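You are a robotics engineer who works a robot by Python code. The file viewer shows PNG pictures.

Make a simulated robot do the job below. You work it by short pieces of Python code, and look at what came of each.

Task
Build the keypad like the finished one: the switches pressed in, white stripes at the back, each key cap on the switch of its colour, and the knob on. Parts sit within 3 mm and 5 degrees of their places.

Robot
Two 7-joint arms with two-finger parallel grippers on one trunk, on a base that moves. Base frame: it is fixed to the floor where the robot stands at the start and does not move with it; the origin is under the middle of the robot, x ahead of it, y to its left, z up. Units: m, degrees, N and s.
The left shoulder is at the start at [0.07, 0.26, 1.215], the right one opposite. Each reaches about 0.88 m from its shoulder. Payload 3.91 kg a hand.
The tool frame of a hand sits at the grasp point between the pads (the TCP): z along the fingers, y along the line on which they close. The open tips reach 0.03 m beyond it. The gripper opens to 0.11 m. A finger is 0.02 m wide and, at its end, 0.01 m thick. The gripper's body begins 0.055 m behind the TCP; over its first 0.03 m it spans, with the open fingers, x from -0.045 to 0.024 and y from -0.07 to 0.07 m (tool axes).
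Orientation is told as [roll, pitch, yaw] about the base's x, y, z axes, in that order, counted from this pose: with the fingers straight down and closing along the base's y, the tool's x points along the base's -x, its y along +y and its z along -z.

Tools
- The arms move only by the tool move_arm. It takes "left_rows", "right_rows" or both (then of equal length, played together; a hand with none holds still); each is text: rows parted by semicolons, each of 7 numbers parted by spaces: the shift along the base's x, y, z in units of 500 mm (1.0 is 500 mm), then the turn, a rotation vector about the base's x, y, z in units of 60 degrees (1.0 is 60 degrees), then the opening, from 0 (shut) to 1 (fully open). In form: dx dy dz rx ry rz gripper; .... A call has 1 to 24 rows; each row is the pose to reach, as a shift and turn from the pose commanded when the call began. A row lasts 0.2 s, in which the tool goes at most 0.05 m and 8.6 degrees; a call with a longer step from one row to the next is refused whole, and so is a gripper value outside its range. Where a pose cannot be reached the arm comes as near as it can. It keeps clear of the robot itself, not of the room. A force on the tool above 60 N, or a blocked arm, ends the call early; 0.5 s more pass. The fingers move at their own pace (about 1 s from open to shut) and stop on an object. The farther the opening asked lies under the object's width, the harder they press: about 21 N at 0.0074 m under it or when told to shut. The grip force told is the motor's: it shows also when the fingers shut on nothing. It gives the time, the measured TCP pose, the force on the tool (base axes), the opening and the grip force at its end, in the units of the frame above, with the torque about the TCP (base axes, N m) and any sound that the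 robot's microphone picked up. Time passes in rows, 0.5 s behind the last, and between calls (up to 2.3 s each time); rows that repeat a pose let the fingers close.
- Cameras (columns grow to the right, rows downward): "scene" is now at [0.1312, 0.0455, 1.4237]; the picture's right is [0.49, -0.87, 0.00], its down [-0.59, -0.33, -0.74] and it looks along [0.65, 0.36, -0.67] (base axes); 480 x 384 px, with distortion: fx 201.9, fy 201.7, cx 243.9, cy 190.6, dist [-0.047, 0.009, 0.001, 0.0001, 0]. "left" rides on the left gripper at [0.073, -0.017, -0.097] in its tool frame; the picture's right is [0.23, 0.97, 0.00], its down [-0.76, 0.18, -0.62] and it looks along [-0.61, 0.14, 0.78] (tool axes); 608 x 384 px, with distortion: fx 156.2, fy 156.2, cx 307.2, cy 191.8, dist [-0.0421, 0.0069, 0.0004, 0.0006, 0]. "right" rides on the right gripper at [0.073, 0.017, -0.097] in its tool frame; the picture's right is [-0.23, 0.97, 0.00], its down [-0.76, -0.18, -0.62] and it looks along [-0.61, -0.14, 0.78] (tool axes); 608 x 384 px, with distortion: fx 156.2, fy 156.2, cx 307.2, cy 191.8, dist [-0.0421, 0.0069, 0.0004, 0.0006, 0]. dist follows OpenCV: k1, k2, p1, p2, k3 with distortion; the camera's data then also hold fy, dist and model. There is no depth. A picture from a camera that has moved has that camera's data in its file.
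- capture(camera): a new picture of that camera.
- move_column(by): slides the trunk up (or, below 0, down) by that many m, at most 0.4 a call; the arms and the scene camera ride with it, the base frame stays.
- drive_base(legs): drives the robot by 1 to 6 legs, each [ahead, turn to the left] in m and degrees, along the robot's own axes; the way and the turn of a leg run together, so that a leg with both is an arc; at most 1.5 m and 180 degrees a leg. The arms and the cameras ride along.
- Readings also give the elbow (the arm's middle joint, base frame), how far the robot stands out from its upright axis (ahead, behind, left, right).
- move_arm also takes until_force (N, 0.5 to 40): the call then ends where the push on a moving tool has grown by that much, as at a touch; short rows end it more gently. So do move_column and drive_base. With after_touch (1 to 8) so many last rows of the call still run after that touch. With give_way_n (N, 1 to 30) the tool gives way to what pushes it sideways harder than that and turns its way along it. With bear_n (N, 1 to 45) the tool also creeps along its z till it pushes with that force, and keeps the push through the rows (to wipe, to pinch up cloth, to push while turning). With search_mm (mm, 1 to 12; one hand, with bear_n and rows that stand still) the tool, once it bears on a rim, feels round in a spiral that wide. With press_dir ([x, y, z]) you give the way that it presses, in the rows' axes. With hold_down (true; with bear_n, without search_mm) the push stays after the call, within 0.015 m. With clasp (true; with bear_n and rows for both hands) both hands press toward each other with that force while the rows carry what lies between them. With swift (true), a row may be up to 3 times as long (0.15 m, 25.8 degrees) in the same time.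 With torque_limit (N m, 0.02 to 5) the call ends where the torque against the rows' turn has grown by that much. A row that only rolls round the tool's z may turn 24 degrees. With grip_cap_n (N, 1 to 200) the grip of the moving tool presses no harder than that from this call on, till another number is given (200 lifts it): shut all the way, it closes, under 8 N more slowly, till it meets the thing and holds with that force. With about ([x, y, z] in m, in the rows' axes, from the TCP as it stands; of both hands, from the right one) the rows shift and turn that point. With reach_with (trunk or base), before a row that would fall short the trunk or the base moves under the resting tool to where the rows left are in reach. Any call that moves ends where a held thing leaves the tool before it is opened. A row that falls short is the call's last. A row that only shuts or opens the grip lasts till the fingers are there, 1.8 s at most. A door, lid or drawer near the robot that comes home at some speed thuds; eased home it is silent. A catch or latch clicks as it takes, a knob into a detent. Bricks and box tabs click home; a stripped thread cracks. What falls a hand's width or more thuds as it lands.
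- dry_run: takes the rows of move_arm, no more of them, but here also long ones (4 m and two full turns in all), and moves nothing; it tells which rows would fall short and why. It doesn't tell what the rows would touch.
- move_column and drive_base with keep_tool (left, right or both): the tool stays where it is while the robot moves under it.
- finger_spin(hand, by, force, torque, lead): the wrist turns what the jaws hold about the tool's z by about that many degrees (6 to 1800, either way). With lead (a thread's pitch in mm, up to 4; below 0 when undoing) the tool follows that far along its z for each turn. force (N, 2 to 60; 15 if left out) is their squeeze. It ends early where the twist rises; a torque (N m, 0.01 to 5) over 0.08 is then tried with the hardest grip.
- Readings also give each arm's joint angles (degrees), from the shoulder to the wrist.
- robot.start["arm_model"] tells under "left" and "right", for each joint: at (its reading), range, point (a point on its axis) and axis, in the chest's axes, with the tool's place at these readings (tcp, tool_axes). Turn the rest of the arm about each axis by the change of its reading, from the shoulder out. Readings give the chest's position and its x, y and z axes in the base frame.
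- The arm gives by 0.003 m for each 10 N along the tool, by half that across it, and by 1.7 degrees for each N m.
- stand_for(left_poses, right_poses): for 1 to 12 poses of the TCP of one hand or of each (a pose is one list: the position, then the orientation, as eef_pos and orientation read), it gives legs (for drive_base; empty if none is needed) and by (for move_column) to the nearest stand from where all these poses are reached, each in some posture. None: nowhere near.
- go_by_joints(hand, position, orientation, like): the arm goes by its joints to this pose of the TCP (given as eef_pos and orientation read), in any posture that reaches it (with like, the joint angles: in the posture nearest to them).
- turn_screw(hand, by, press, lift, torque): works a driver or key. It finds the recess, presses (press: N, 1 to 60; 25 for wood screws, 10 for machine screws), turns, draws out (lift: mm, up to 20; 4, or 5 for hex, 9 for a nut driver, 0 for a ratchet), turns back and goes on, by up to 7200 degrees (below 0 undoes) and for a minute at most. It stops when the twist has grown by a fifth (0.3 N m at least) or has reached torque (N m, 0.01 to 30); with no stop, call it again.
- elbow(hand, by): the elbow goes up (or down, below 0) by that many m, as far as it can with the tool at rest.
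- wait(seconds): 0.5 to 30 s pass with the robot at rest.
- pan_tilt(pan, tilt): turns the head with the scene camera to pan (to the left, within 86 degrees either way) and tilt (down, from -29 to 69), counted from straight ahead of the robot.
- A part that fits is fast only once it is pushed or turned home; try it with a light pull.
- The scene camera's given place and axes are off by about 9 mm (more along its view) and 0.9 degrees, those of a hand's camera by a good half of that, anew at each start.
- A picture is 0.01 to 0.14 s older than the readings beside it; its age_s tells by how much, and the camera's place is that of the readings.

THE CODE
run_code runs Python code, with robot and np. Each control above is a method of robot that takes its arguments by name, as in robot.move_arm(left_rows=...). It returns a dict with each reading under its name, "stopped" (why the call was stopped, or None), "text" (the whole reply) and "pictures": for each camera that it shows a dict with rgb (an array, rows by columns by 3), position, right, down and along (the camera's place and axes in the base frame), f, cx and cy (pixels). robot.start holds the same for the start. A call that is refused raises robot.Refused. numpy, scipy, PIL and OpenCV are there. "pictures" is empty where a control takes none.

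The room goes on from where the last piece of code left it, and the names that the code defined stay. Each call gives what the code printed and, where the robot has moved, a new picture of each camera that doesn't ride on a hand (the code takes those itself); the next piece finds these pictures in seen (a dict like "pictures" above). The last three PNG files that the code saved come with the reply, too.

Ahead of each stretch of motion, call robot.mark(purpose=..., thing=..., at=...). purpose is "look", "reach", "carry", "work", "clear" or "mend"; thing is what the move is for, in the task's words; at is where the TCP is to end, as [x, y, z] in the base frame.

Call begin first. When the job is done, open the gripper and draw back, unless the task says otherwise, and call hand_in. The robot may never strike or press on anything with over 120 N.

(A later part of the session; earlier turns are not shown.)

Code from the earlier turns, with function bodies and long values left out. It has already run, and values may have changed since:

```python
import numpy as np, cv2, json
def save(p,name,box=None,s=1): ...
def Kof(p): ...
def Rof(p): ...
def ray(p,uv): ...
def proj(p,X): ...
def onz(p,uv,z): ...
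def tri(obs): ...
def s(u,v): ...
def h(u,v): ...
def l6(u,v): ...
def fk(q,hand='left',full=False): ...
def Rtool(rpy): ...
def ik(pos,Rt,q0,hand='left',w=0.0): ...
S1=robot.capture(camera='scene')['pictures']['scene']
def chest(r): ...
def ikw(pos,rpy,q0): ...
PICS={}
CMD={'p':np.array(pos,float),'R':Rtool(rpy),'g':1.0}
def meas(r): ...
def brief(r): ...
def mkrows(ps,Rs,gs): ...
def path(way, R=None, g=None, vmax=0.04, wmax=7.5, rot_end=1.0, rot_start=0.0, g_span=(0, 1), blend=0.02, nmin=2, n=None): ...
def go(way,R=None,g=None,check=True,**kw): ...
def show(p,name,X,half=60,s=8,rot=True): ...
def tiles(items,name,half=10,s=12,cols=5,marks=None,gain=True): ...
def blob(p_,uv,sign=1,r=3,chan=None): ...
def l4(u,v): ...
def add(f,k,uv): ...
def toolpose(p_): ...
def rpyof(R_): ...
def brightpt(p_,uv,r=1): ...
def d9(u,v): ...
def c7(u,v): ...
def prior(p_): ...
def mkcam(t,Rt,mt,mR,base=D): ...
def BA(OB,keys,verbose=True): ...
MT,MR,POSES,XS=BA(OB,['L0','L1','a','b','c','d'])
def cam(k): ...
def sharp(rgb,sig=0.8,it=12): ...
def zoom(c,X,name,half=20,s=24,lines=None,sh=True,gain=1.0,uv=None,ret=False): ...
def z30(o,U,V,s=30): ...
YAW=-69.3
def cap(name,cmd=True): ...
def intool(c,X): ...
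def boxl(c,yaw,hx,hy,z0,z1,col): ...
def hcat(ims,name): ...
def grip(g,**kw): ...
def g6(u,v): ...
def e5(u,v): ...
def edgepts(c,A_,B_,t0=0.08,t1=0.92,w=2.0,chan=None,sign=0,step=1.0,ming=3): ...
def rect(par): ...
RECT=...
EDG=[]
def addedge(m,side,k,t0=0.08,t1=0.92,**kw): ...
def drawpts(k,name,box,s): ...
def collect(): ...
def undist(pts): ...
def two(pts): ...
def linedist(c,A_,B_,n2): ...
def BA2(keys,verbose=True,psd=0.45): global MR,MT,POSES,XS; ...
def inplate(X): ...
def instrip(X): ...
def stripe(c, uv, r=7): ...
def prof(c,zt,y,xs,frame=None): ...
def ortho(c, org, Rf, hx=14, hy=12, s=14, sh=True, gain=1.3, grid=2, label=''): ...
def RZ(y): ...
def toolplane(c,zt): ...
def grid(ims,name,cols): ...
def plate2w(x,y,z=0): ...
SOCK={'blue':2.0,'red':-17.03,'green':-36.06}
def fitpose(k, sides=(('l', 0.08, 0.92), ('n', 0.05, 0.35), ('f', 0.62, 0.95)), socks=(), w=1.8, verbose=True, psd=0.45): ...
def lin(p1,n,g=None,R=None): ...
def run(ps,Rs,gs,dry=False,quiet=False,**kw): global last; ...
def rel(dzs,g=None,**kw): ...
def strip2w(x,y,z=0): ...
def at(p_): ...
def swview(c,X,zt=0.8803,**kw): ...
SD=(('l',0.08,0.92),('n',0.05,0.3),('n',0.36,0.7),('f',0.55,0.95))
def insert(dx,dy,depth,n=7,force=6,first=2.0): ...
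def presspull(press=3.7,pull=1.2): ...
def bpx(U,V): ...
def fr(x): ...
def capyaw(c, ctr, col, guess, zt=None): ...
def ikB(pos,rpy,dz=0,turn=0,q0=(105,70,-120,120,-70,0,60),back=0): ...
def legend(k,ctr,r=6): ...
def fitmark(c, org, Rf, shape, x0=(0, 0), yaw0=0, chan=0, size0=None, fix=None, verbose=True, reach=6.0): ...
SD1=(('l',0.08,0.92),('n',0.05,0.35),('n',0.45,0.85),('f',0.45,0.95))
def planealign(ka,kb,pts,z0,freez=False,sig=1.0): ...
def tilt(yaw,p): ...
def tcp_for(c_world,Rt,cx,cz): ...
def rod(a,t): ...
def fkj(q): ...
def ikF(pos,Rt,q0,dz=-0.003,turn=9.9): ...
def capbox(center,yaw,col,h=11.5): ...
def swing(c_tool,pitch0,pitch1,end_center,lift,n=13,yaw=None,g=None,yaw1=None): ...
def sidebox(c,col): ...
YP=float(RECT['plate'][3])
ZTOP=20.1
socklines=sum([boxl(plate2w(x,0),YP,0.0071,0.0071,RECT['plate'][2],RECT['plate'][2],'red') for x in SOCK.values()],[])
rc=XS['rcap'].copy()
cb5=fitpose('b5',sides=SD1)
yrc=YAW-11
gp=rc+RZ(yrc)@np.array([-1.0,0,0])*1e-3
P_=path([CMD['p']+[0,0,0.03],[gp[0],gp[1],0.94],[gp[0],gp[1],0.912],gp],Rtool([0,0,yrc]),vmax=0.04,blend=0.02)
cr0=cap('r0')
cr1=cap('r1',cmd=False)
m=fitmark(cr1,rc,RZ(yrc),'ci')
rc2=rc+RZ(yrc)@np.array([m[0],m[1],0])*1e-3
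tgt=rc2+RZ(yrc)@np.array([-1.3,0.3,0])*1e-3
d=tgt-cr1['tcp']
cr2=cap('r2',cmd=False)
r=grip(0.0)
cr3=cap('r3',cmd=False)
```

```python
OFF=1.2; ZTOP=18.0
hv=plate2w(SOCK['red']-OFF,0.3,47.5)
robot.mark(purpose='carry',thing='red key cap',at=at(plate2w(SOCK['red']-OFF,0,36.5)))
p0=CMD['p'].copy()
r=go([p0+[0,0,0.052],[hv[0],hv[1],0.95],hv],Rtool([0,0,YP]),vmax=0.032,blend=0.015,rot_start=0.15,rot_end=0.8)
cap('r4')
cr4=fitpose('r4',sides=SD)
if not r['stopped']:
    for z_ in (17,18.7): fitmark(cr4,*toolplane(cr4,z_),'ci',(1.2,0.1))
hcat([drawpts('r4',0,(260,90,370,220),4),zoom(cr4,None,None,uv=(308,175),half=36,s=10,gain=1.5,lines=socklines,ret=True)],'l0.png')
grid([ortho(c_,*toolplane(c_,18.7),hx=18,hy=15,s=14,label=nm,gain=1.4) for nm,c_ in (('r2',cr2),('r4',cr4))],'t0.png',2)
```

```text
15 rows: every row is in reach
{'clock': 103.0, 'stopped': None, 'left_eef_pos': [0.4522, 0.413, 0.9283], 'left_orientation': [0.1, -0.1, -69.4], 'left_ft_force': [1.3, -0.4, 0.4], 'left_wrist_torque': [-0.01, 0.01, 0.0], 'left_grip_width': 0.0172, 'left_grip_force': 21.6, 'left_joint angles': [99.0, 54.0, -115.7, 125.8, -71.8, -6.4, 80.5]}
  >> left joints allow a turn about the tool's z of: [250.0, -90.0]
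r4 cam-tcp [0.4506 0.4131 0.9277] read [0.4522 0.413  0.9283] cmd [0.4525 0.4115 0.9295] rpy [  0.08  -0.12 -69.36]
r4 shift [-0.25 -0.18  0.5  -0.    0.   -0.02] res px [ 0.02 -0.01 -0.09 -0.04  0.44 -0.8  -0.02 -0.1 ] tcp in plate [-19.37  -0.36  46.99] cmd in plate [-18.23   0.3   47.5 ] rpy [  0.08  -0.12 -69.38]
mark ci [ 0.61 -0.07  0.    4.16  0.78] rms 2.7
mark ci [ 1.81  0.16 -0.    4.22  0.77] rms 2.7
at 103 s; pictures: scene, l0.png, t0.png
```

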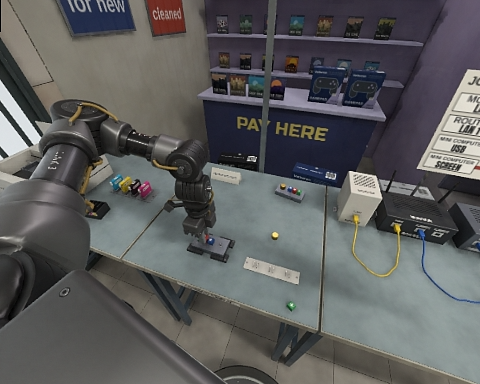

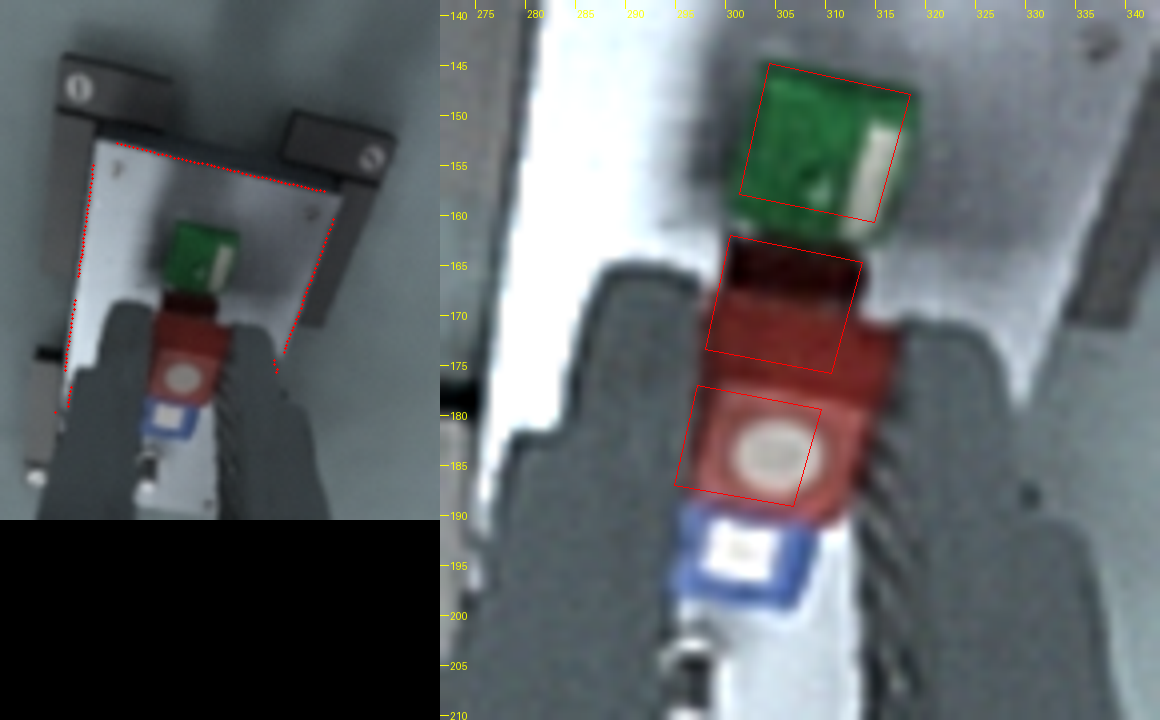

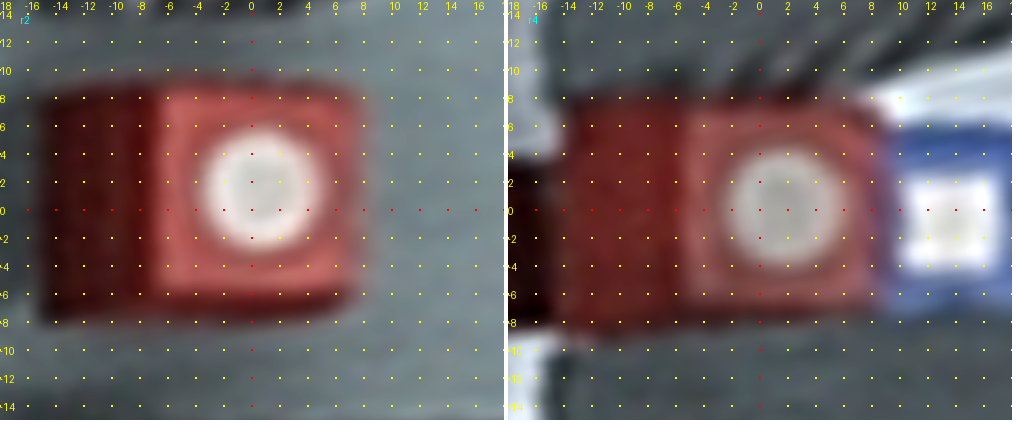

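```python
SD2=(('l',0.08,0.92),('n',0.05,0.3),('n',0.36,0.56),('f',0.58,0.95))
cr4=fitpose('r4',sides=SD2)
fitmark(cr4,plate2w(2,0,18.3),RZ(YP),'sq',(0.2,0.1),reach=5.0)
tp=inplate(cr4['tcp']); dx=SOCK['red']-OFF-tp[0]; dy=0.05-tp[1]; print(dx,dy)
robot.mark(purpose='work',thing='red key cap',at=at(plate2w(SOCK['red']-OFF,0,36.5)))
r=insert(dx,dy,tp[2]-34.5,n=8,first=1.5,force=6)
cap('r5',cmd=False); cr5=fitpose('r5',sides=SD2)
fitmark(cr5,*toolplane(cr5,18.0),'ci',(1.2,0.1))
zoom(cr5,None,'l0.png',uv=(308,180),half=30,s=14,gain=1.5)
```

```text
r4 shift [-0.12 -0.2   0.27  0.    0.    0.02] res px [ 0.04 -0.02 -0.21 -0.17  0.08  0.28  0.01 -0.07] tcp in plate [-19.31  -0.25  46.76] cmd in plate [-18.23   0.3   47.5 ] rpy [  0.08  -0.12 -69.34]
mark sq [0.42 0.14 0.35 3.67 0.66] rms 2.1
1.0799999999999983 0.3
{'clock': 104.9, 'stopped': None, 'left_eef_pos': [0.4518, 0.411, 0.9182], 'left_orientation': [0.2, -0.1, -69.3], 'left_ft_force': [-0.1, 0.2, 2.6], 'left_wrist_torque': [0.0, 0.04, 0.01], 'left_grip_width': 0.0172, 'left_grip_force': 20.5, 'left_joint angles': [97.5, 53.6, -115.8, 125.0, -71.0, -7.6, 80.0]}
  >> left joints allow a turn about the tool's z of: [250.0, -90.0]
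r5 cam-tcp [0.4511 0.4116 0.9196] read [0.4518 0.411  0.9182] cmd [0.4532 0.4106 0.9173] rpy [  0.17  -0.14 -69.3 ]
r5 shift [ 0.88 -0.31  0.12  0.   -0.01  0.02] res px [ 0.07 -0.02 -0.19  0.03  0.1   0.11 -0.02  0.01] tcp in plate [-17.79  -0.08  37.  ] cmd in plate None rpy [  0.18  -0.15 -69.28]
mark ci [1.32 0.06 0.   4.2  0.8 ] rms 2.6
l0.png origin 278 150 scale 14
at 105 s; pictures: scene, l0.png
```

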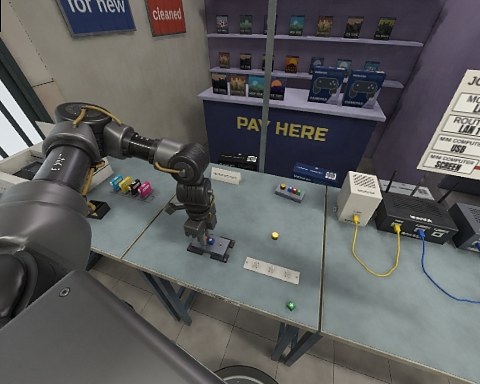

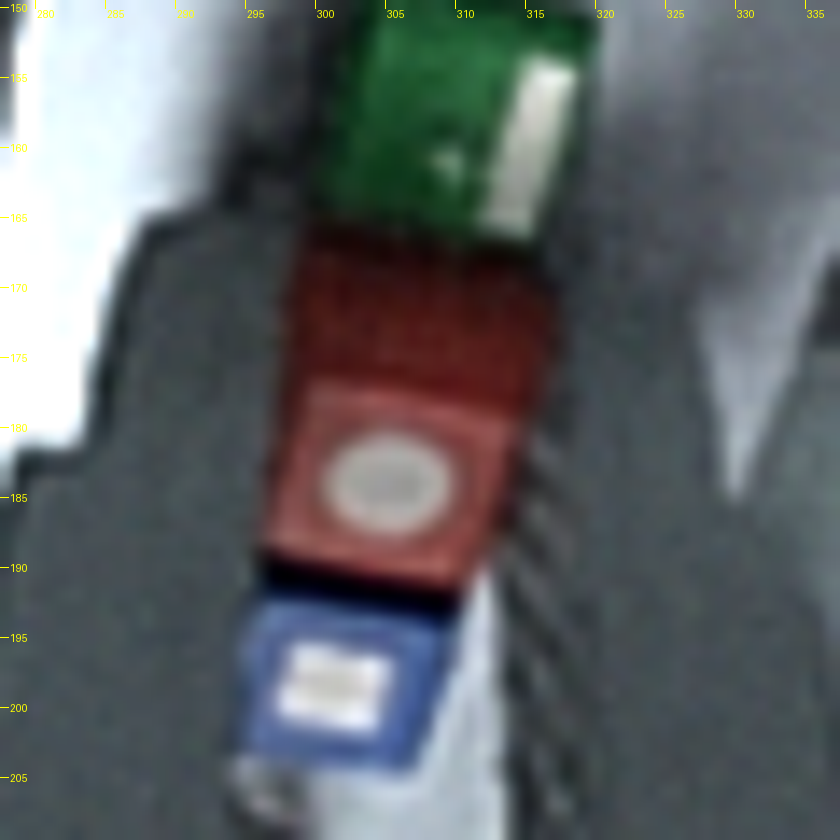

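```python
r=rel([-1.5,-3.0,-4.0,-4.0])
cap('r6',cmd=False); cr6=fitpose('r6',sides=SD2)
fitmark(cr6,*toolplane(cr6,18.0),'ci',(1.2,0.1))
fitmark(cr6,plate2w(-17.03,0,18.3),RZ(YP),'ci',(0.2,0.1)); fitmark(cr6,plate2w(2,0,18.3),RZ(YP),'sq',(0.2,0.1))
```

```text
{'clock': 105.7, 'stopped': None, 'left_eef_pos': [0.4519, 0.4101, 0.9175], 'left_orientation': [0.2, 0.0, -69.3], 'left_ft_force': [-1.1, 2.7, 11.1], 'left_wrist_torque': [0.02, 0.01, 0.01], 'left_grip_width': 0.0172, 'left_grip_force': 21.1, 'left_joint angles': [97.2, 53.6, -115.8, 124.7, -70.9, -7.9, 79.9]}
  >> left joints allow a turn about the tool's z of: [250.0, -90.0]
  >> heard: snap
r6 cam-tcp [0.4508 0.41   0.9171] read [0.4519 0.4101 0.9175] cmd [0.4532 0.4106 0.9133] rpy [ 2.000e-01 -2.000e-02 -6.927e+01]
r6 shift [ 1.17  0.65  0.39  0.01 -0.01  0.01] res px [ 0.04 -0.06 -0.17  0.    0.08  0.07 -0.02 -0.12] tcp in plate [-1.745e+01 -2.000e-02  3.569e+01] cmd in plate None rpy [ 2.100e-01 -2.000e-02 -6.927e+01]
mark ci [ 1.31  0.07 -0.    4.2   0.81] rms 3.0
mark ci [ 0.47  0.04 -0.    4.18  0.82] rms 3.0
mark sq [ 0.24  0.15 -0.    3.75  0.76] rms 2.8
at 106 s; pictures: scene
```

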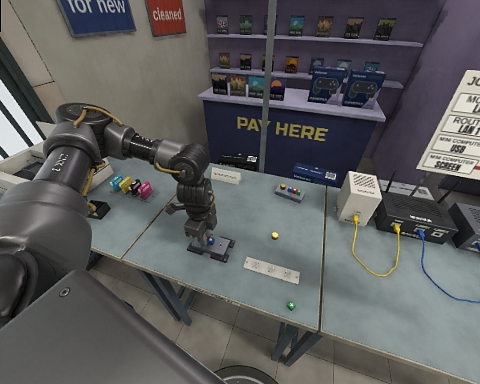

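```python
r=rel([2.5,4.9,4.9])
cap('r7',cmd=False); cr7=fitpose('r7',sides=SD2)
gc=onz(cam('d'),blob(PICS['d'],h(464,440),1,3,'min'),0.8714); print(gc, onz(cam('L1'),blob(PICS['L1'],l4(55,92),1,3,'min'),0.8714))
gc=np.array([0.4630,0.0905,0.8714])
S5=robot.capture(camera='scene')['pictures']['scene']
grid([ortho(c_,gc,RZ(YAW),hx=24,hy=20,s=8,label=k,grid=4) for k,c_ in [(k,cam(k)) for k in ('L0','L1','c','d','l','q')]+[('S1',S1),('S5',S5)]],'t0.png',3)
```

```text
{'clock': 106.4, 'stopped': None, 'left_eef_pos': [0.452, 0.4102, 0.9175], 'left_orientation': [0.1, -0.1, -69.3], 'left_ft_force': [-0.4, -0.5, -2.2], 'left_wrist_torque': [0.0, -0.01, 0.04], 'left_grip_width': 0.0172, 'left_grip_force': 21.0, 'left_joint angles': [97.3, 53.6, -115.7, 124.9, -71.0, -7.6, 80.0]}
  >> left joints allow a turn about the tool's z of: [250.0, -90.0]
r7 cam-tcp [0.4526 0.4114 0.918 ] read [0.452  0.4102 0.9175] cmd [0.4532 0.4106 0.9182] rpy [  0.11  -0.13 -69.27]
r7 shift [ 0.28  0.03  0.08  0.   -0.    0.01] res px [ 0.08 -0.07 -0.14 -0.01  0.09  0.08 -0.01 -0.02] tcp in plate [-17.55   0.05  35.84] cmd in plate None rpy [  0.11  -0.13 -69.26]
[0.46109986 0.09050801 0.8714    ] [0.46168672 0.09052733 0.8714    ]
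at 106 s; pictures: scene, t0.png
```

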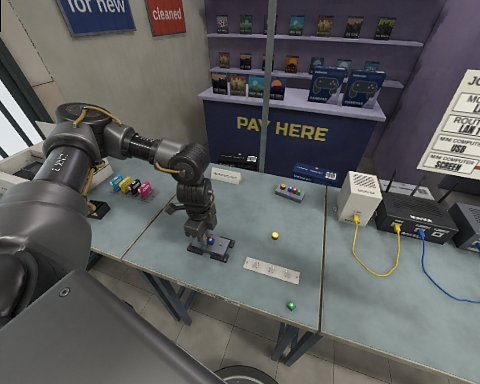

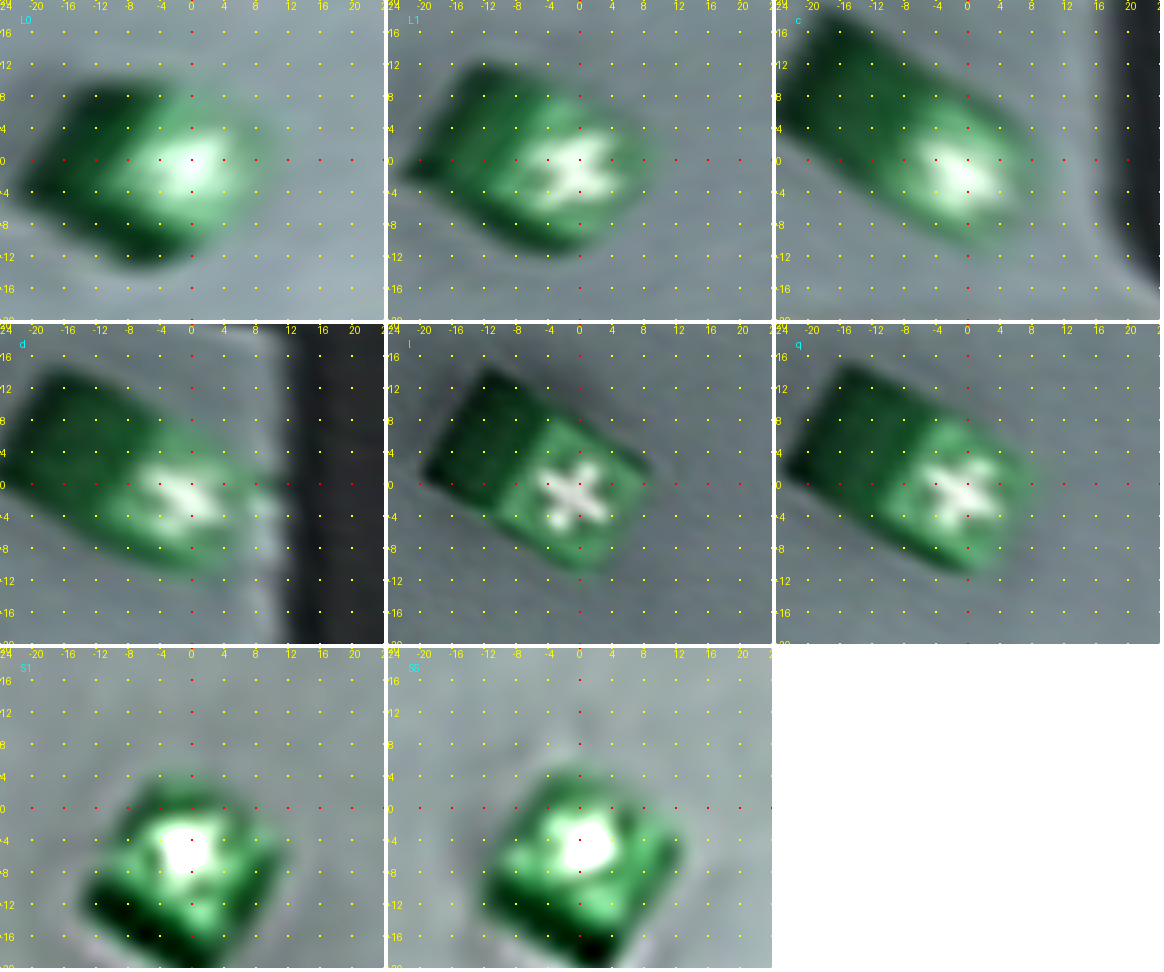

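```python
m=fitmark(cam('l'),gc,RZ(YAW),'cr',(-0.8,-1.3),yaw0=-32)
gc=gc+RZ(YAW)@np.array([m[0],m[1],0])*1e-3; ygc=YAW+m[2]
robot.mark(purpose='clear',thing='red key cap',at=at(CMD['p']+[0,0,0.03]))
grip(0.27,quiet=True)
gp=gc+RZ(ygc)@np.array([-1.0,0,0])*1e-3; gp[2]=0.8912
robot.mark(purpose='reach',thing='green key cap',at=at(gp))
go([CMD['p']+[0,0,0.036],[gp[0],gp[1],0.945],[gp[0],gp[1],0.912]],Rtool([0,0,ygc]),g=0.28,vmax=0.04,blend=0.02,rot_start=0.2,rot_end=0.9)
cg1=cap('g1')
m=fitmark(cg1,gc,RZ(ygc),'cr',(0.1,0.1))
hcat([ortho(cg1,gc,RZ(ygc),hx=18,hy=15,s=16),zoom(cg1,gc,None,half=45,s=6,ret=True)],'t0.png')
```

```text
mark cr [ -0.81  -1.52 -32.16   4.75   0.64] rms 1.7
13 rows: every row is in reach
{'clock': 110.3, 'stopped': None, 'left_eef_pos': [0.4606, 0.0909, 0.9118], 'left_orientation': [0.1, 0.1, -101.2], 'left_ft_force': [0.6, 0.3, -0.1], 'left_wrist_torque': [0.01, -0.01, 0.0], 'left_grip_width': 0.0304, 'left_grip_force': 0.1, 'left_joint angles': [94.9, -0.7, -111.9, 119.4, -68.5, -6.4, 96.9]}
  >> left joints allow a turn about the tool's z of: [270.0, -70.0]
g1 cam-tcp [0.4589 0.0915 0.9093] read [0.4606 0.0909 0.9118] cmd [0.4615 0.0917 0.912 ] rpy [ 1.0000e-01  8.0000e-02 -1.0123e+02]
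mark cr [-0.1   0.59 -0.66  4.68  0.66] rms 2.0
at 110 s; pictures: scene, t0.png
```

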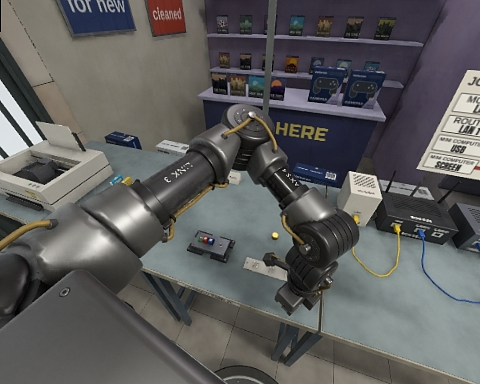

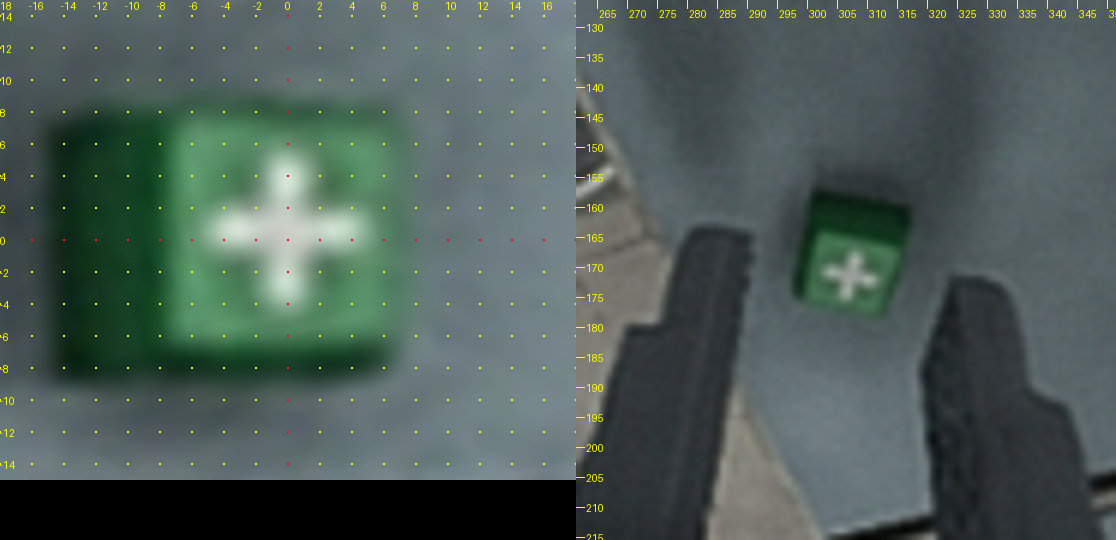

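```python
gc2=gc+RZ(ygc)@np.array([m[0],m[1],0])*1e-3
tgt=gc2+RZ(ygc)@np.array([-1.0,-0.2,0])*1e-3; tgt[2]=0.8913
d=tgt-cg1['tcp']; print(d.round(4))
go([CMD['p']+d],vmax=0.009,check=False)
cg2=cap('g2',cmd=False)
m2=fitmark(cg2,*toolplane(cg2,19.5),'cr',(1.0,0.1))
r=grip(0.0)
cg3=cap('g3',cmd=False)
m3=fitmark(cg3,*toolplane(cg3,19.5),'cr',(1.0,0.1))
grid([ortho(c_,*toolplane(c_,19.5),hx=18,hy=15,s=14,label=nm,gain=1.4) for nm,c_ in (('g2',cg2),('g3',cg3))],'t0.png',2)
```

```text
[ 0.0016  0.0004 -0.0197]
{'clock': 111.2, 'stopped': None, 'left_eef_pos': [0.4622, 0.091, 0.8923], 'left_orientation': [0.2, 0.1, -101.2], 'left_ft_force': [-0.1, 0.8, 1.0], 'left_wrist_torque': [0.0, -0.01, 0.01], 'left_grip_width': 0.0304, 'left_grip_force': 0.1, 'left_joint angles': [92.5, -0.9, -113.5, 117.4, -67.9, -8.5, 95.1]}
  >> left joints allow a turn about the tool's z of: [270.0, -80.0]
g2 cam-tcp [0.4609 0.0908 0.8922] read [0.4622 0.091  0.8923] cmd [0.4631 0.0921 0.8923] rpy [ 2.200e-01  7.000e-02 -1.012e+02]
mark cr [-1.85 -0.2   0.54  4.54  0.63] rms 3.0
{'clock': 111.8, 'stopped': None, 'left_eef_pos': [0.4623, 0.0909, 0.8924], 'left_orientation': [0.2, 0.1, -101.2], 'left_ft_force': [0.4, 0.2, 0.3], 'left_wrist_torque': [-0.01, 0.01, 0.02], 'left_grip_width': 0.0174, 'left_grip_force': 21.2, 'left_joint angles': [92.5, -0.9, -113.5, 117.3, -67.9, -8.5, 95.1]}
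  >> left joints allow a turn about the tool's z of: [270.0, -80.0]
g3 cam-tcp [0.461  0.0907 0.8923] read [0.4623 0.0909 0.8924] cmd [0.4631 0.0921 0.8923] rpy [ 2.300e-01  7.000e-02 -1.012e+02]
mark cr [-0.79 -0.06 -0.33  4.69  0.75] rms 3.8
at 112 s; pictures: scene, t0.png
```

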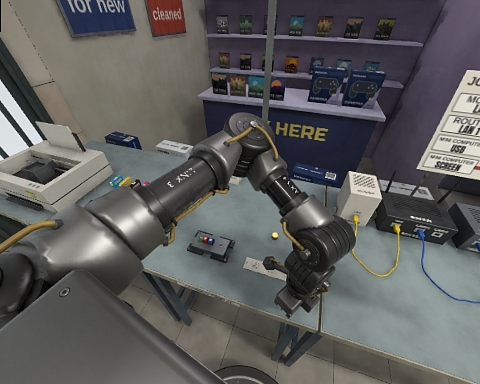

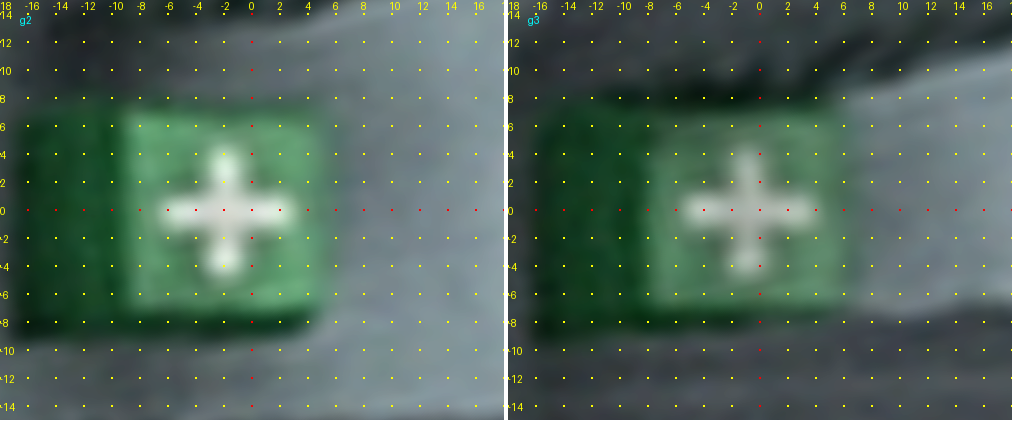

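```python
EDG[:]=[e for e in EDG if e[2] not in ('g1','g2','l','q')]
for k in ('g1','g2'):
    addedge('strip','n',k,0.08,0.92,w=2.2); addedge('strip','f',k,0.08,0.92,w=2.2); addedge('strip','r',k,0.1,0.9,w=2.2); addedge('strip','l',k,0.1,0.9,w=2.2)
addedge('strip','n','l',0.05,0.7);addedge('strip','f','l',0.3,0.95);addedge('strip','l','l');addedge('strip','r','l',0.2,0.85)
addedge('strip','n','q',0.05,0.42);addedge('strip','f','q',0.58,0.95);addedge('strip','l','q')
grid([drawpts('g1',0,(300,0,560,240),3),drawpts('g2',0,(300,0,560,240),3),drawpts('l',0,(200,0,460,240),3),drawpts('q',0,(200,0,460,240),3)],'l0.png',2)
```

```text
at 112 s; pictures: l0.png
```

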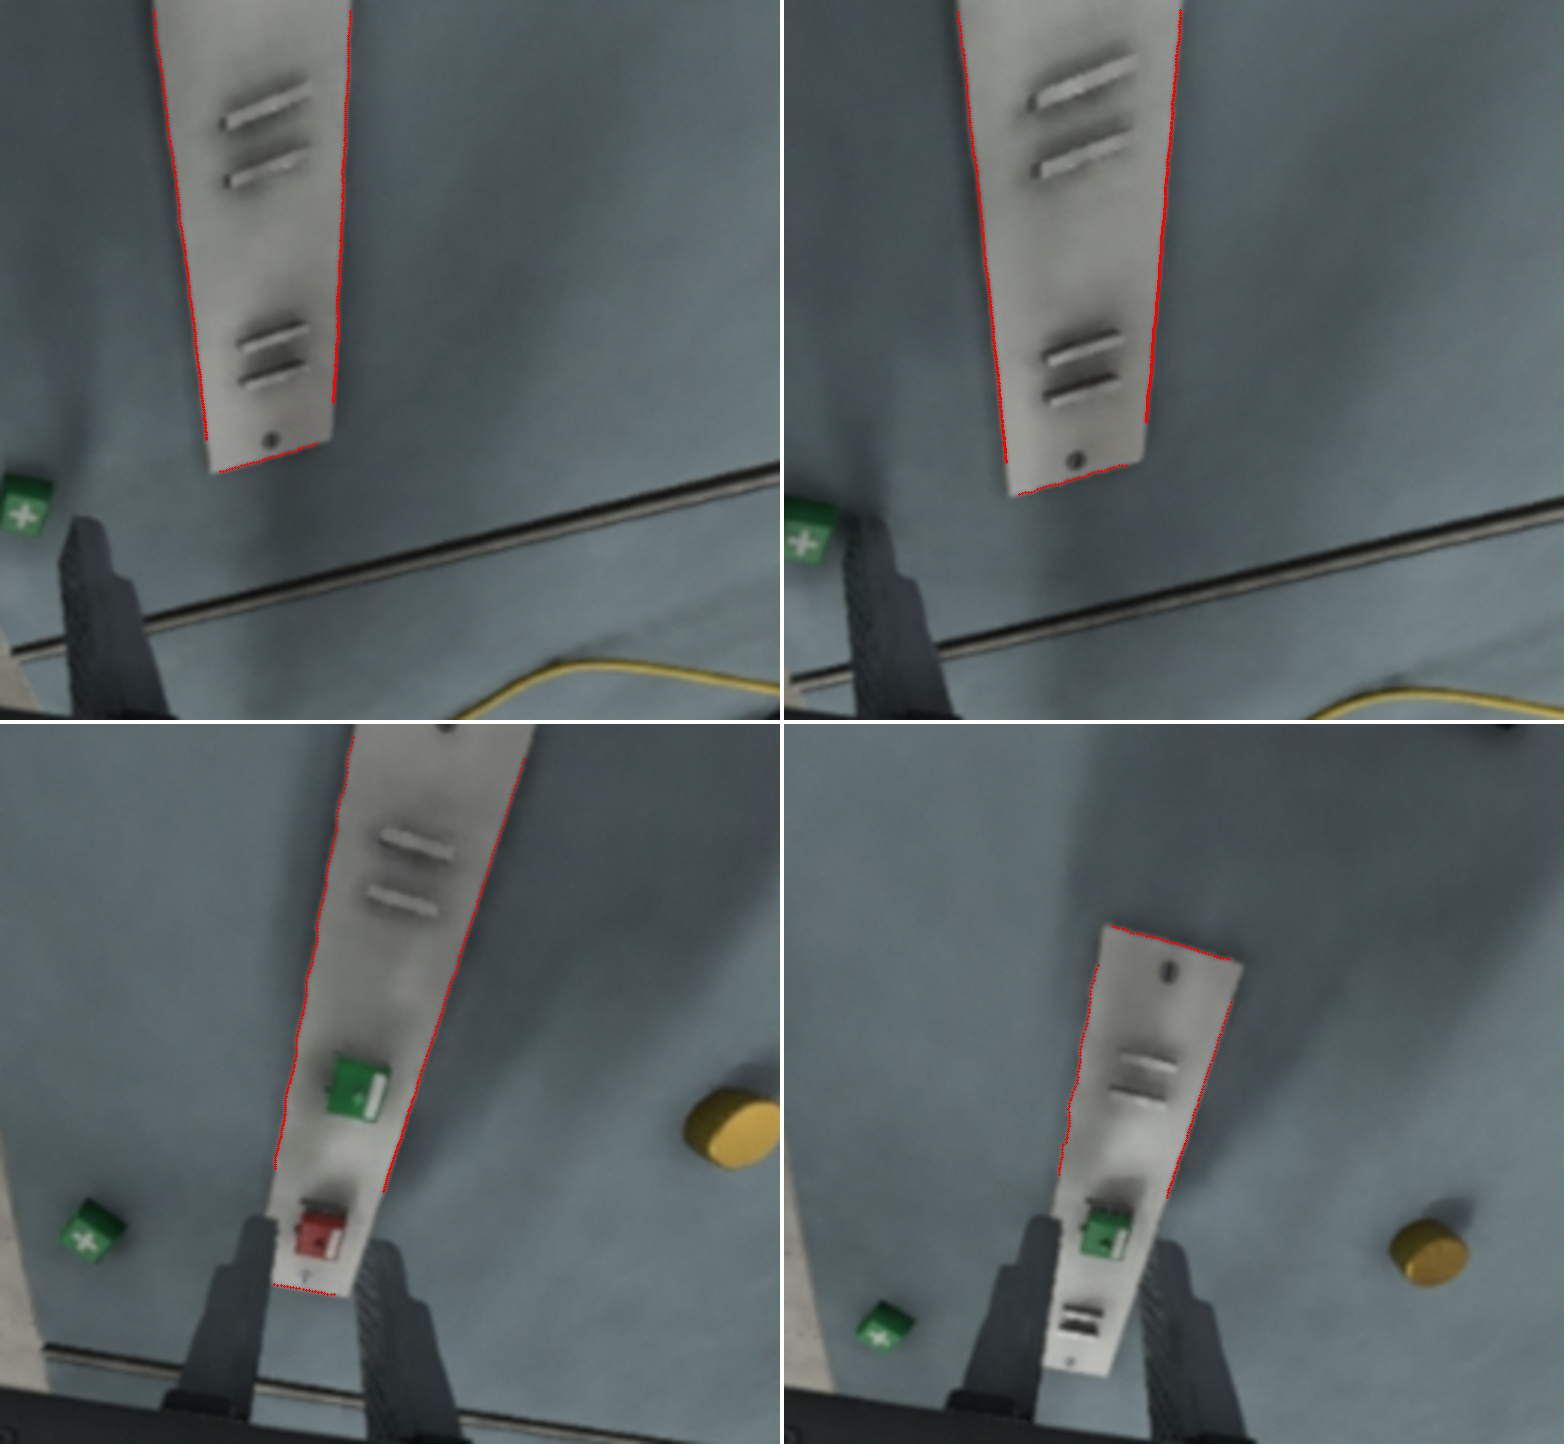

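```python
for k,yw in (('l',0),('q',0),('g1',0),('g2',0)):
    c_=cam(k); x0=(0.1,0.1)
    m=fitmark(c_,gc,RZ(ygc),'cr',x0,yaw0=0); add('gcap',k,proj(c_,gc+RZ(ygc)@np.array([m[0],m[1],0])*1e-3)[0])
for k in ('r0','r1','r2'):
    c_=cam(k); m=fitmark(c_,rc,RZ(yrc),'ci',(0.1,0.1),verbose=False); add('rcap',k,proj(c_,rc+RZ(yrc)@np.array([m[0],m[1],0])*1e-3)[0])
for k,uv in (('g1',(300+271/3-.5,440/3-.5)),('g2',(300+(1076-784)/3-.5,460/3-.5)),('l',(200+305/3-.5,(1277-724)/3-.5))): add('ss_r',k,blob(PICS[k],uv,-1,3))
KEYS=['L0','L1','a','b','c','d','e','g','h','o','s','f11','f12','l','q','g1','g2']
SAVE=(MT.copy(),MR.copy(),{k:v.copy() for k,v in RECT.items()},dict(POSES),dict(XS))
BA2(KEYS,psd=0.55)
print('green cap in tool',intool(cam('g2'),XS['gcap']))
```

```text
mark cr [ 0.    0.   -0.    4.75  0.64] rms 1.7
mark cr [-0.01  0.44 -0.42  4.79  0.69] rms 2.1
mark cr [-0.1   0.59 -0.66  4.68  0.66] rms 2.0
mark cr [-1.18  0.28  0.72  4.59  0.63] rms 3.0
mount [ 8.08  1.02 -1.96  0.38  0.02  0.47 -0.46  0.89 -0.17  0.04] sd [0.3  0.19 0.58 0.05 0.06 0.05 0.25 0.2  0.55 0.06] cost 66.7 378 166
L0 [ 0.01  0.81  0.34  0.01 -0.01  0.04] [0.3776 0.4365 1.1645]
L1 [ 0.28  0.48 -0.73  0.04  0.01 -0.02] [0.4886 0.4362 1.1643]
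a [ 0.19 -0.26  0.19 -0.02 -0.01  0.  ] [0.7203 0.3596 1.1304]
b [-0.36  0.03 -0.18  0.    0.   -0.  ] [0.9047 0.3348 0.9538]
c [ 0.49 -0.2  -0.25  0.05 -0.03  0.04] [0.5751 0.3138 0.9704]
d [-0.33  0.17  0.19 -0.05  0.    0.02] [0.5033 0.2384 0.9312]
e [ 0.04  0.5   0.04  0.03  0.   -0.04] [0.4957 0.2385 0.9063]
g [ 0.    0.24 -0.18 -0.01 -0.    0.04] [0.4588 0.3926 0.934 ]
h [-0.61  0.26  0.93  0.    0.    0.01] [0.459  0.3935 0.9219]
o [-0.09 -0.01  0.47  0.01 -0.   -0.02] [0.4531 0.4095 0.9234]
s [ 0.6   0.07 -0.85  0.01 -0.   -0.  ] [0.446  0.4305 0.9204]
f11 [ 0.11 -0.45  0.37  0.06  0.03  0.03] [0.3652 0.4848 0.8883]
f12 [ 0.23  0.11 -0.1   0.02  0.   -0.03] [0.3861 0.4955 0.8916]
l [ 0.32 -0.13  0.23 -0.   -0.01 -0.02] [0.5308 0.1449 0.9207]
q [-0.44 -0.7  -0.47 -0.01  0.01  0.03] [0.5128 0.1911 0.9199]
g1 [-0.25  0.03 -0.37 -0.    0.01 -0.  ] [0.4601 0.0914 0.9107]
g2 [-0.18 -0.45  0.6   0.01 -0.01 -0.01] [0.4614 0.0904 0.8929]
{'bs_nl s': [0.23, -0.39], 'bs_nl f12': [0.07, 0.43], 'ss_r l': [0.03, 0.73], 'stripn e': [0.28, -0.36], 'fing 0.110 -1 1': [0.48, -0.04], 'fing 0.036 -1 1': [-0.16, 0.64]}
bs_nr [0.448  0.3209 0.8705] [0.2 0.3 0.7]
bs_nl [0.402  0.4421 0.8692] [0.3 0.3 0.7]
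bs_fl [0.4695 0.468  0.8706] [0.3 0.3 0.8]
bs_fr [0.5151 0.3463 0.871 ] [0.3 0.3 0.8]
ss_l [0.4856 0.2651 0.8675] [0.6 0.8 2.3]
rcap [0.7457 0.3976 0.8716] [0.8 0.4 1. ]
fB [0.849  0.3194 0.9013] [1.4 0.5 1.6]
fR [0.8506 0.3007 0.9026] [2.2 0.4 2.4]
fG [0.8526 0.2826 0.9034] [3.5 0.9 3.7]
bcap [0.4184 0.49   0.8727] [0.3 0.3 1.1]
shaft [0.4709 0.3617 0.895 ] [0.3 0.3 0.8]
bcap2 [0.386  0.4946 0.8715] [0.4 0.4 0.7]
gcap [0.4617 0.0914 0.8721] [0.3 1.  1.3]
ss_r [0.5417 0.1178 0.864 ] [0.7 0.7 1.3]
plate [ 4.58800e-01  3.94500e-01  8.82100e-01 -6.93966e+01  5.76000e-02
  2.91000e-02] [0.22 0.24 0.62 0.07 0.1  0.07]
strip [ 5.14000e-01  1.90600e-01  8.63000e-01 -6.93563e+01  8.47000e-02
  1.96000e-02] [0.29 0.37 0.63 0.07 0.18 0.09]
green cap in tool [ 0.9  0.  20.8]
at 112 s; pictures: none, as the robot has not moved
```

```python
OFF=-0.75; YP=float(RECT['plate'][3])
socklines=sum([boxl(plate2w(x,0),YP,0.0071,0.0071,RECT['plate'][2],RECT['plate'][2],'red') for x in SOCK.values()],[])
hv=plate2w(SOCK['green']-OFF+0.3,0.6,49.5)
robot.mark(purpose='carry',thing='green key cap',at=at(plate2w(SOCK['green']-OFF,0,38)))
p0=CMD['p'].copy()
r=go([p0+[0,0,0.058],[hv[0],hv[1],0.953],hv],Rtool([-0.1,0.1,YP]),vmax=0.034,blend=0.016,rot_start=0.15,rot_end=0.8)
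cap('g4'); SD4=(('l',0.08,0.92),('n',0.03,0.3),('n',0.36,0.5),('f',0.74,0.97))
cg4=fitpose('g4',sides=SD4)
if not r['stopped']: fitmark(cg4,*toolplane(cg4,19.5),'cr',(-0.8,0.1))
hcat([drawpts('g4',0,(260,110,370,240),4),zoom(cg4,None,None,uv=(308,180),half=36,s=10,gain=1.5,lines=socklines,ret=True)],'l0.png')
```

```text
16 rows: every row is in reach
{'clock': 115.4, 'stopped': None, 'left_eef_pos': [0.4464, 0.4281, 0.9309], 'left_orientation': [-0.1, 0.5, -69.5], 'left_ft_force': [0.7, 0.0, 0.7], 'left_wrist_torque': [0.03, -0.01, -0.04], 'left_grip_width': 0.0174, 'left_grip_force': 21.6, 'left_joint angles': [101.8, 55.7, -119.5, 125.2, -70.4, -5.7, 77.5]}
  >> left joints allow a turn about the tool's z of: [250.0, -90.0]
g4 cam-tcp [0.4453 0.4285 0.9325] read [0.4464 0.4281 0.9309] cmd [0.447  0.4275 0.9316] rpy [ -0.15   0.4  -69.5 ]
g4 shift [ 0.41  0.68 -0.2   0.01 -0.01  0.02] res px [-0.02 -0.02 -0.14 -0.04  0.02  0.4   0.08 -0.08] tcp in plate [-36.26   0.69  49.37] cmd in plate [-35.01   0.6   49.5 ] rpy [ -0.14   0.41 -69.48]
mark cr [-0.89 -0.08  0.36  4.78  0.71] rms 3.2
at 115 s; pictures: scene, l0.png
```

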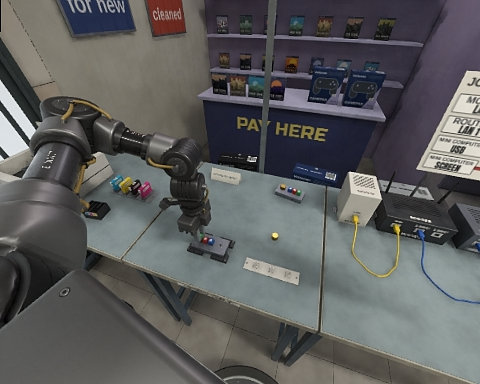

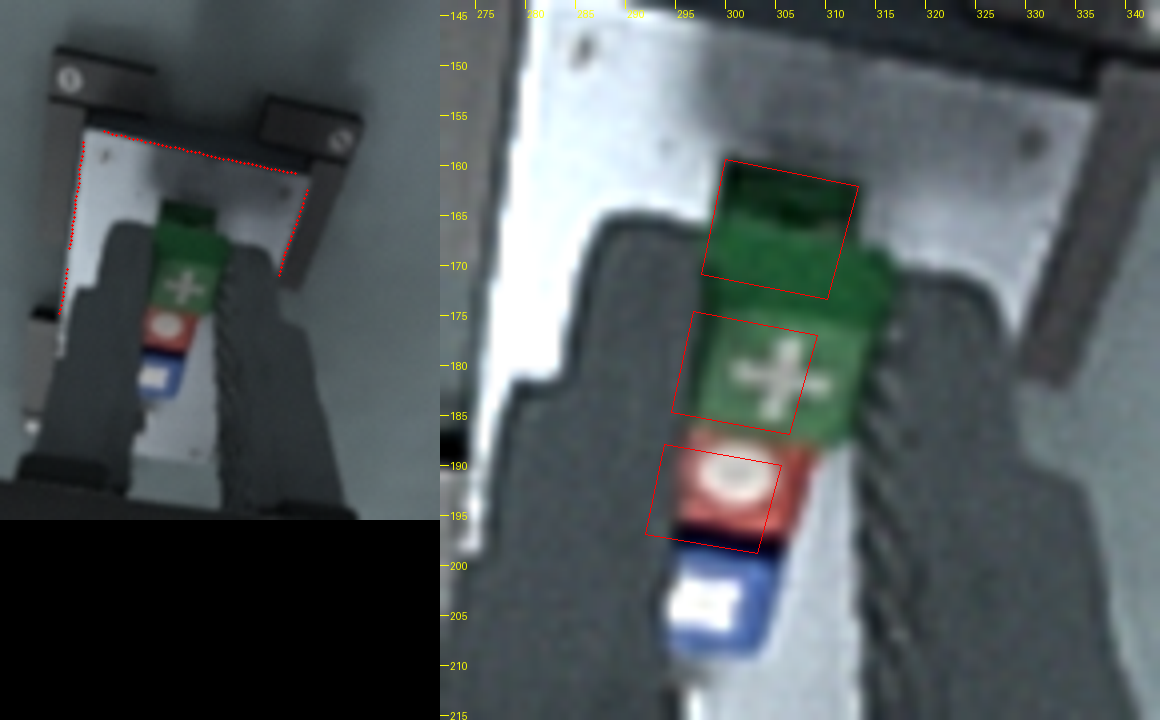

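```python
robot.mark(purpose='work',thing='green key cap',at=at(plate2w(SOCK['green']-OFF,0,38)))
r=insert(1.0,-0.55,49.4-36.6,n=8,first=1.8,force=6)
cap('g5',cmd=False); cg5=fitpose('g5',sides=SD4)
fitmark(cg5,*toolplane(cg5,19.5),'cr',(-0.8,0.1))
fitmark(cg5,plate2w(-36.06,0,18.3),RZ(YP),'cr',(0.5,0.1)); fitmark(cg5,plate2w(-17.03,0,18.3),RZ(YP),'ci',(0.2,0.1))
zoom(cg5,None,'l0.png',uv=(308,185),half=30,s=14,gain=1.5)
```

```text
{'clock': 117.8, 'stopped': "stopped in row 8 (left hand): the force on the tool changed by as much as was asked; the commanded pose now lies on the row's line, as far along as the tool got", 'left_eef_pos': [0.4466, 0.4257, 0.9224], 'left_orientation': [0.0, 0.5, -69.5], 'left_ft_force': [-0.2, 0.0, 0.8], 'left_wrist_torque': [0.0, -0.03, 0.01], 'left_grip_width': 0.0172, 'left_grip_force': 21.0, 'left_joint angles': [100.2, 55.3, -119.5, 124.6, -69.6, -6.9, 77.2]}
  >> left joints allow a turn about the tool's z of: [250.0, -90.0]
  >> stopped in row 8 (left hand): the force on the tool changed by as much as was asked; the commanded pose now lies on the row's line, as far along as the tool got
g5 cam-tcp [0.4456 0.4265 0.9227] read [0.4466 0.4257 0.9224] cmd [0.4468 0.4264 0.9224] rpy [ -0.13   0.39 -69.53]
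g5 shift [ 0.86  0.27 -0.12  0.01 -0.01  0.02] res px [ 0.06 -0.06 -0.1  -0.09  0.06  0.4   0.06 -0.04] tcp in plate [-33.98   0.19  40.33] cmd in plate None rpy [ -0.12   0.4  -69.51]
mark cr [-1.94 -0.21  0.61  4.62  0.74] rms 3.6
mark cr [1.68 0.28 0.53 4.7  0.74] rms 3.6
mark ci [0.45 0.1  0.   4.21 0.78] rms 2.2
l0.png origin 278 155 scale 14
at 118 s; pictures: scene, l0.png
```

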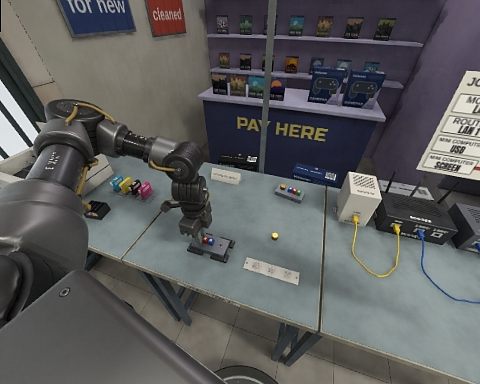

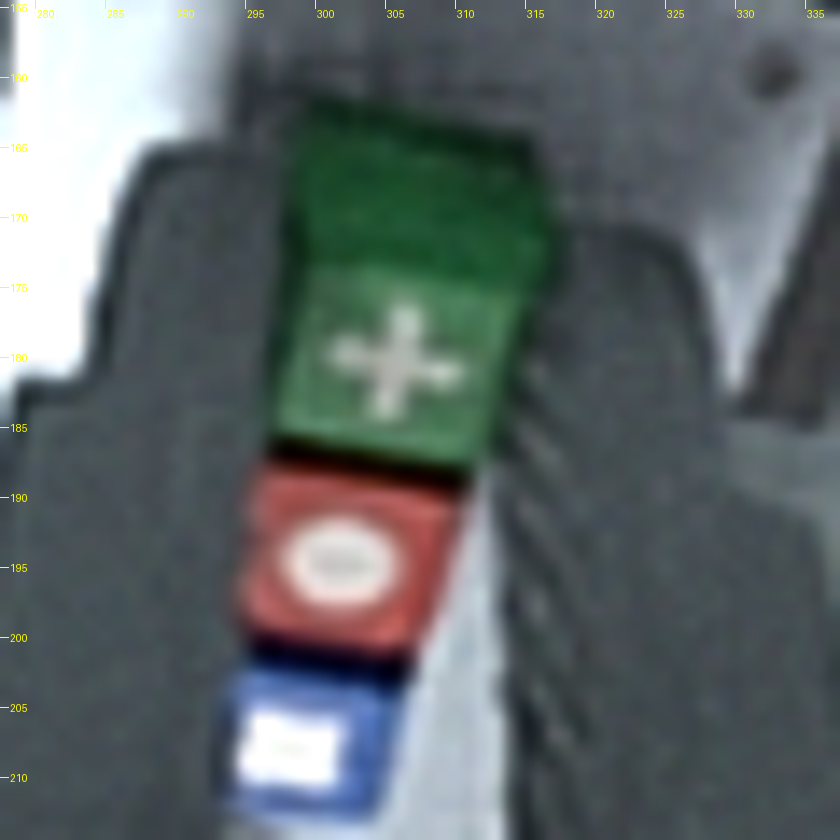

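```python
p0=CMD['p'].copy()+RZ(YP)@np.array([-0.4,0,0])*1e-3
r=run([p0+[0,0,-z*1e-3] for z in (1.2,2.4,3.6,4.6,5.6,5.6)],[CMD['R']]*6,[0.0]*6,until_force=14)
cap('g6',cmd=False); cg6=fitpose('g6',sides=SD4)
fitmark(cg6,*toolplane(cg6,19.5),'cr',(-1.8,0.1))
fitmark(cg6,plate2w(-36.06,0,18.3),RZ(YP),'cr',(0.5,0.1)); fitmark(cg6,plate2w(-17.03,0,18.3),RZ(YP),'ci',(0.2,0.1))
hcat([zoom(c_,None,None,uv=(306,185),half=26,s=12,gain=1.5,ret=True) for c_ in (cg5,cg6)],'l0.png')
```

```text
{'clock': 119.2, 'stopped': None, 'left_eef_pos': [0.4464, 0.4258, 0.9221], 'left_orientation': [0.2, 0.1, -69.5], 'left_ft_force': [-0.5, 2.1, 14.0], 'left_wrist_torque': [0.01, 0.01, 0.0], 'left_grip_width': 0.0172, 'left_grip_force': 21.1, 'left_joint angles': [99.9, 55.6, -119.4, 124.5, -69.4, -7.2, 76.9]}
  >> left joints allow a turn about the tool's z of: [250.0, -90.0]
g6 cam-tcp [0.446  0.4257 0.9226] read [0.4464 0.4258 0.9221] cmd [0.4467 0.4267 0.9168] rpy [  0.18   0.11 -69.5 ]
g6 shift [ 0.54  0.82 -0.21  0.01 -0.01  0.01] res px [ 0.04 -0.08 -0.08 -0.08  0.02  0.37  0.04 -0.04] tcp in plate [-3.423e+01  1.000e-02  4.007e+01] cmd in plate None rpy [  0.19   0.12 -69.48]
mark cr [-1.9  -0.19  1.15  4.65  0.75] rms 3.8
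mark cr [1.41 0.2  1.04 4.73 0.74] rms 3.7
mark ci [ 0.21  0.09 -0.    4.24  0.77] rms 2.1
at 119 s; pictures: scene, l0.png
```

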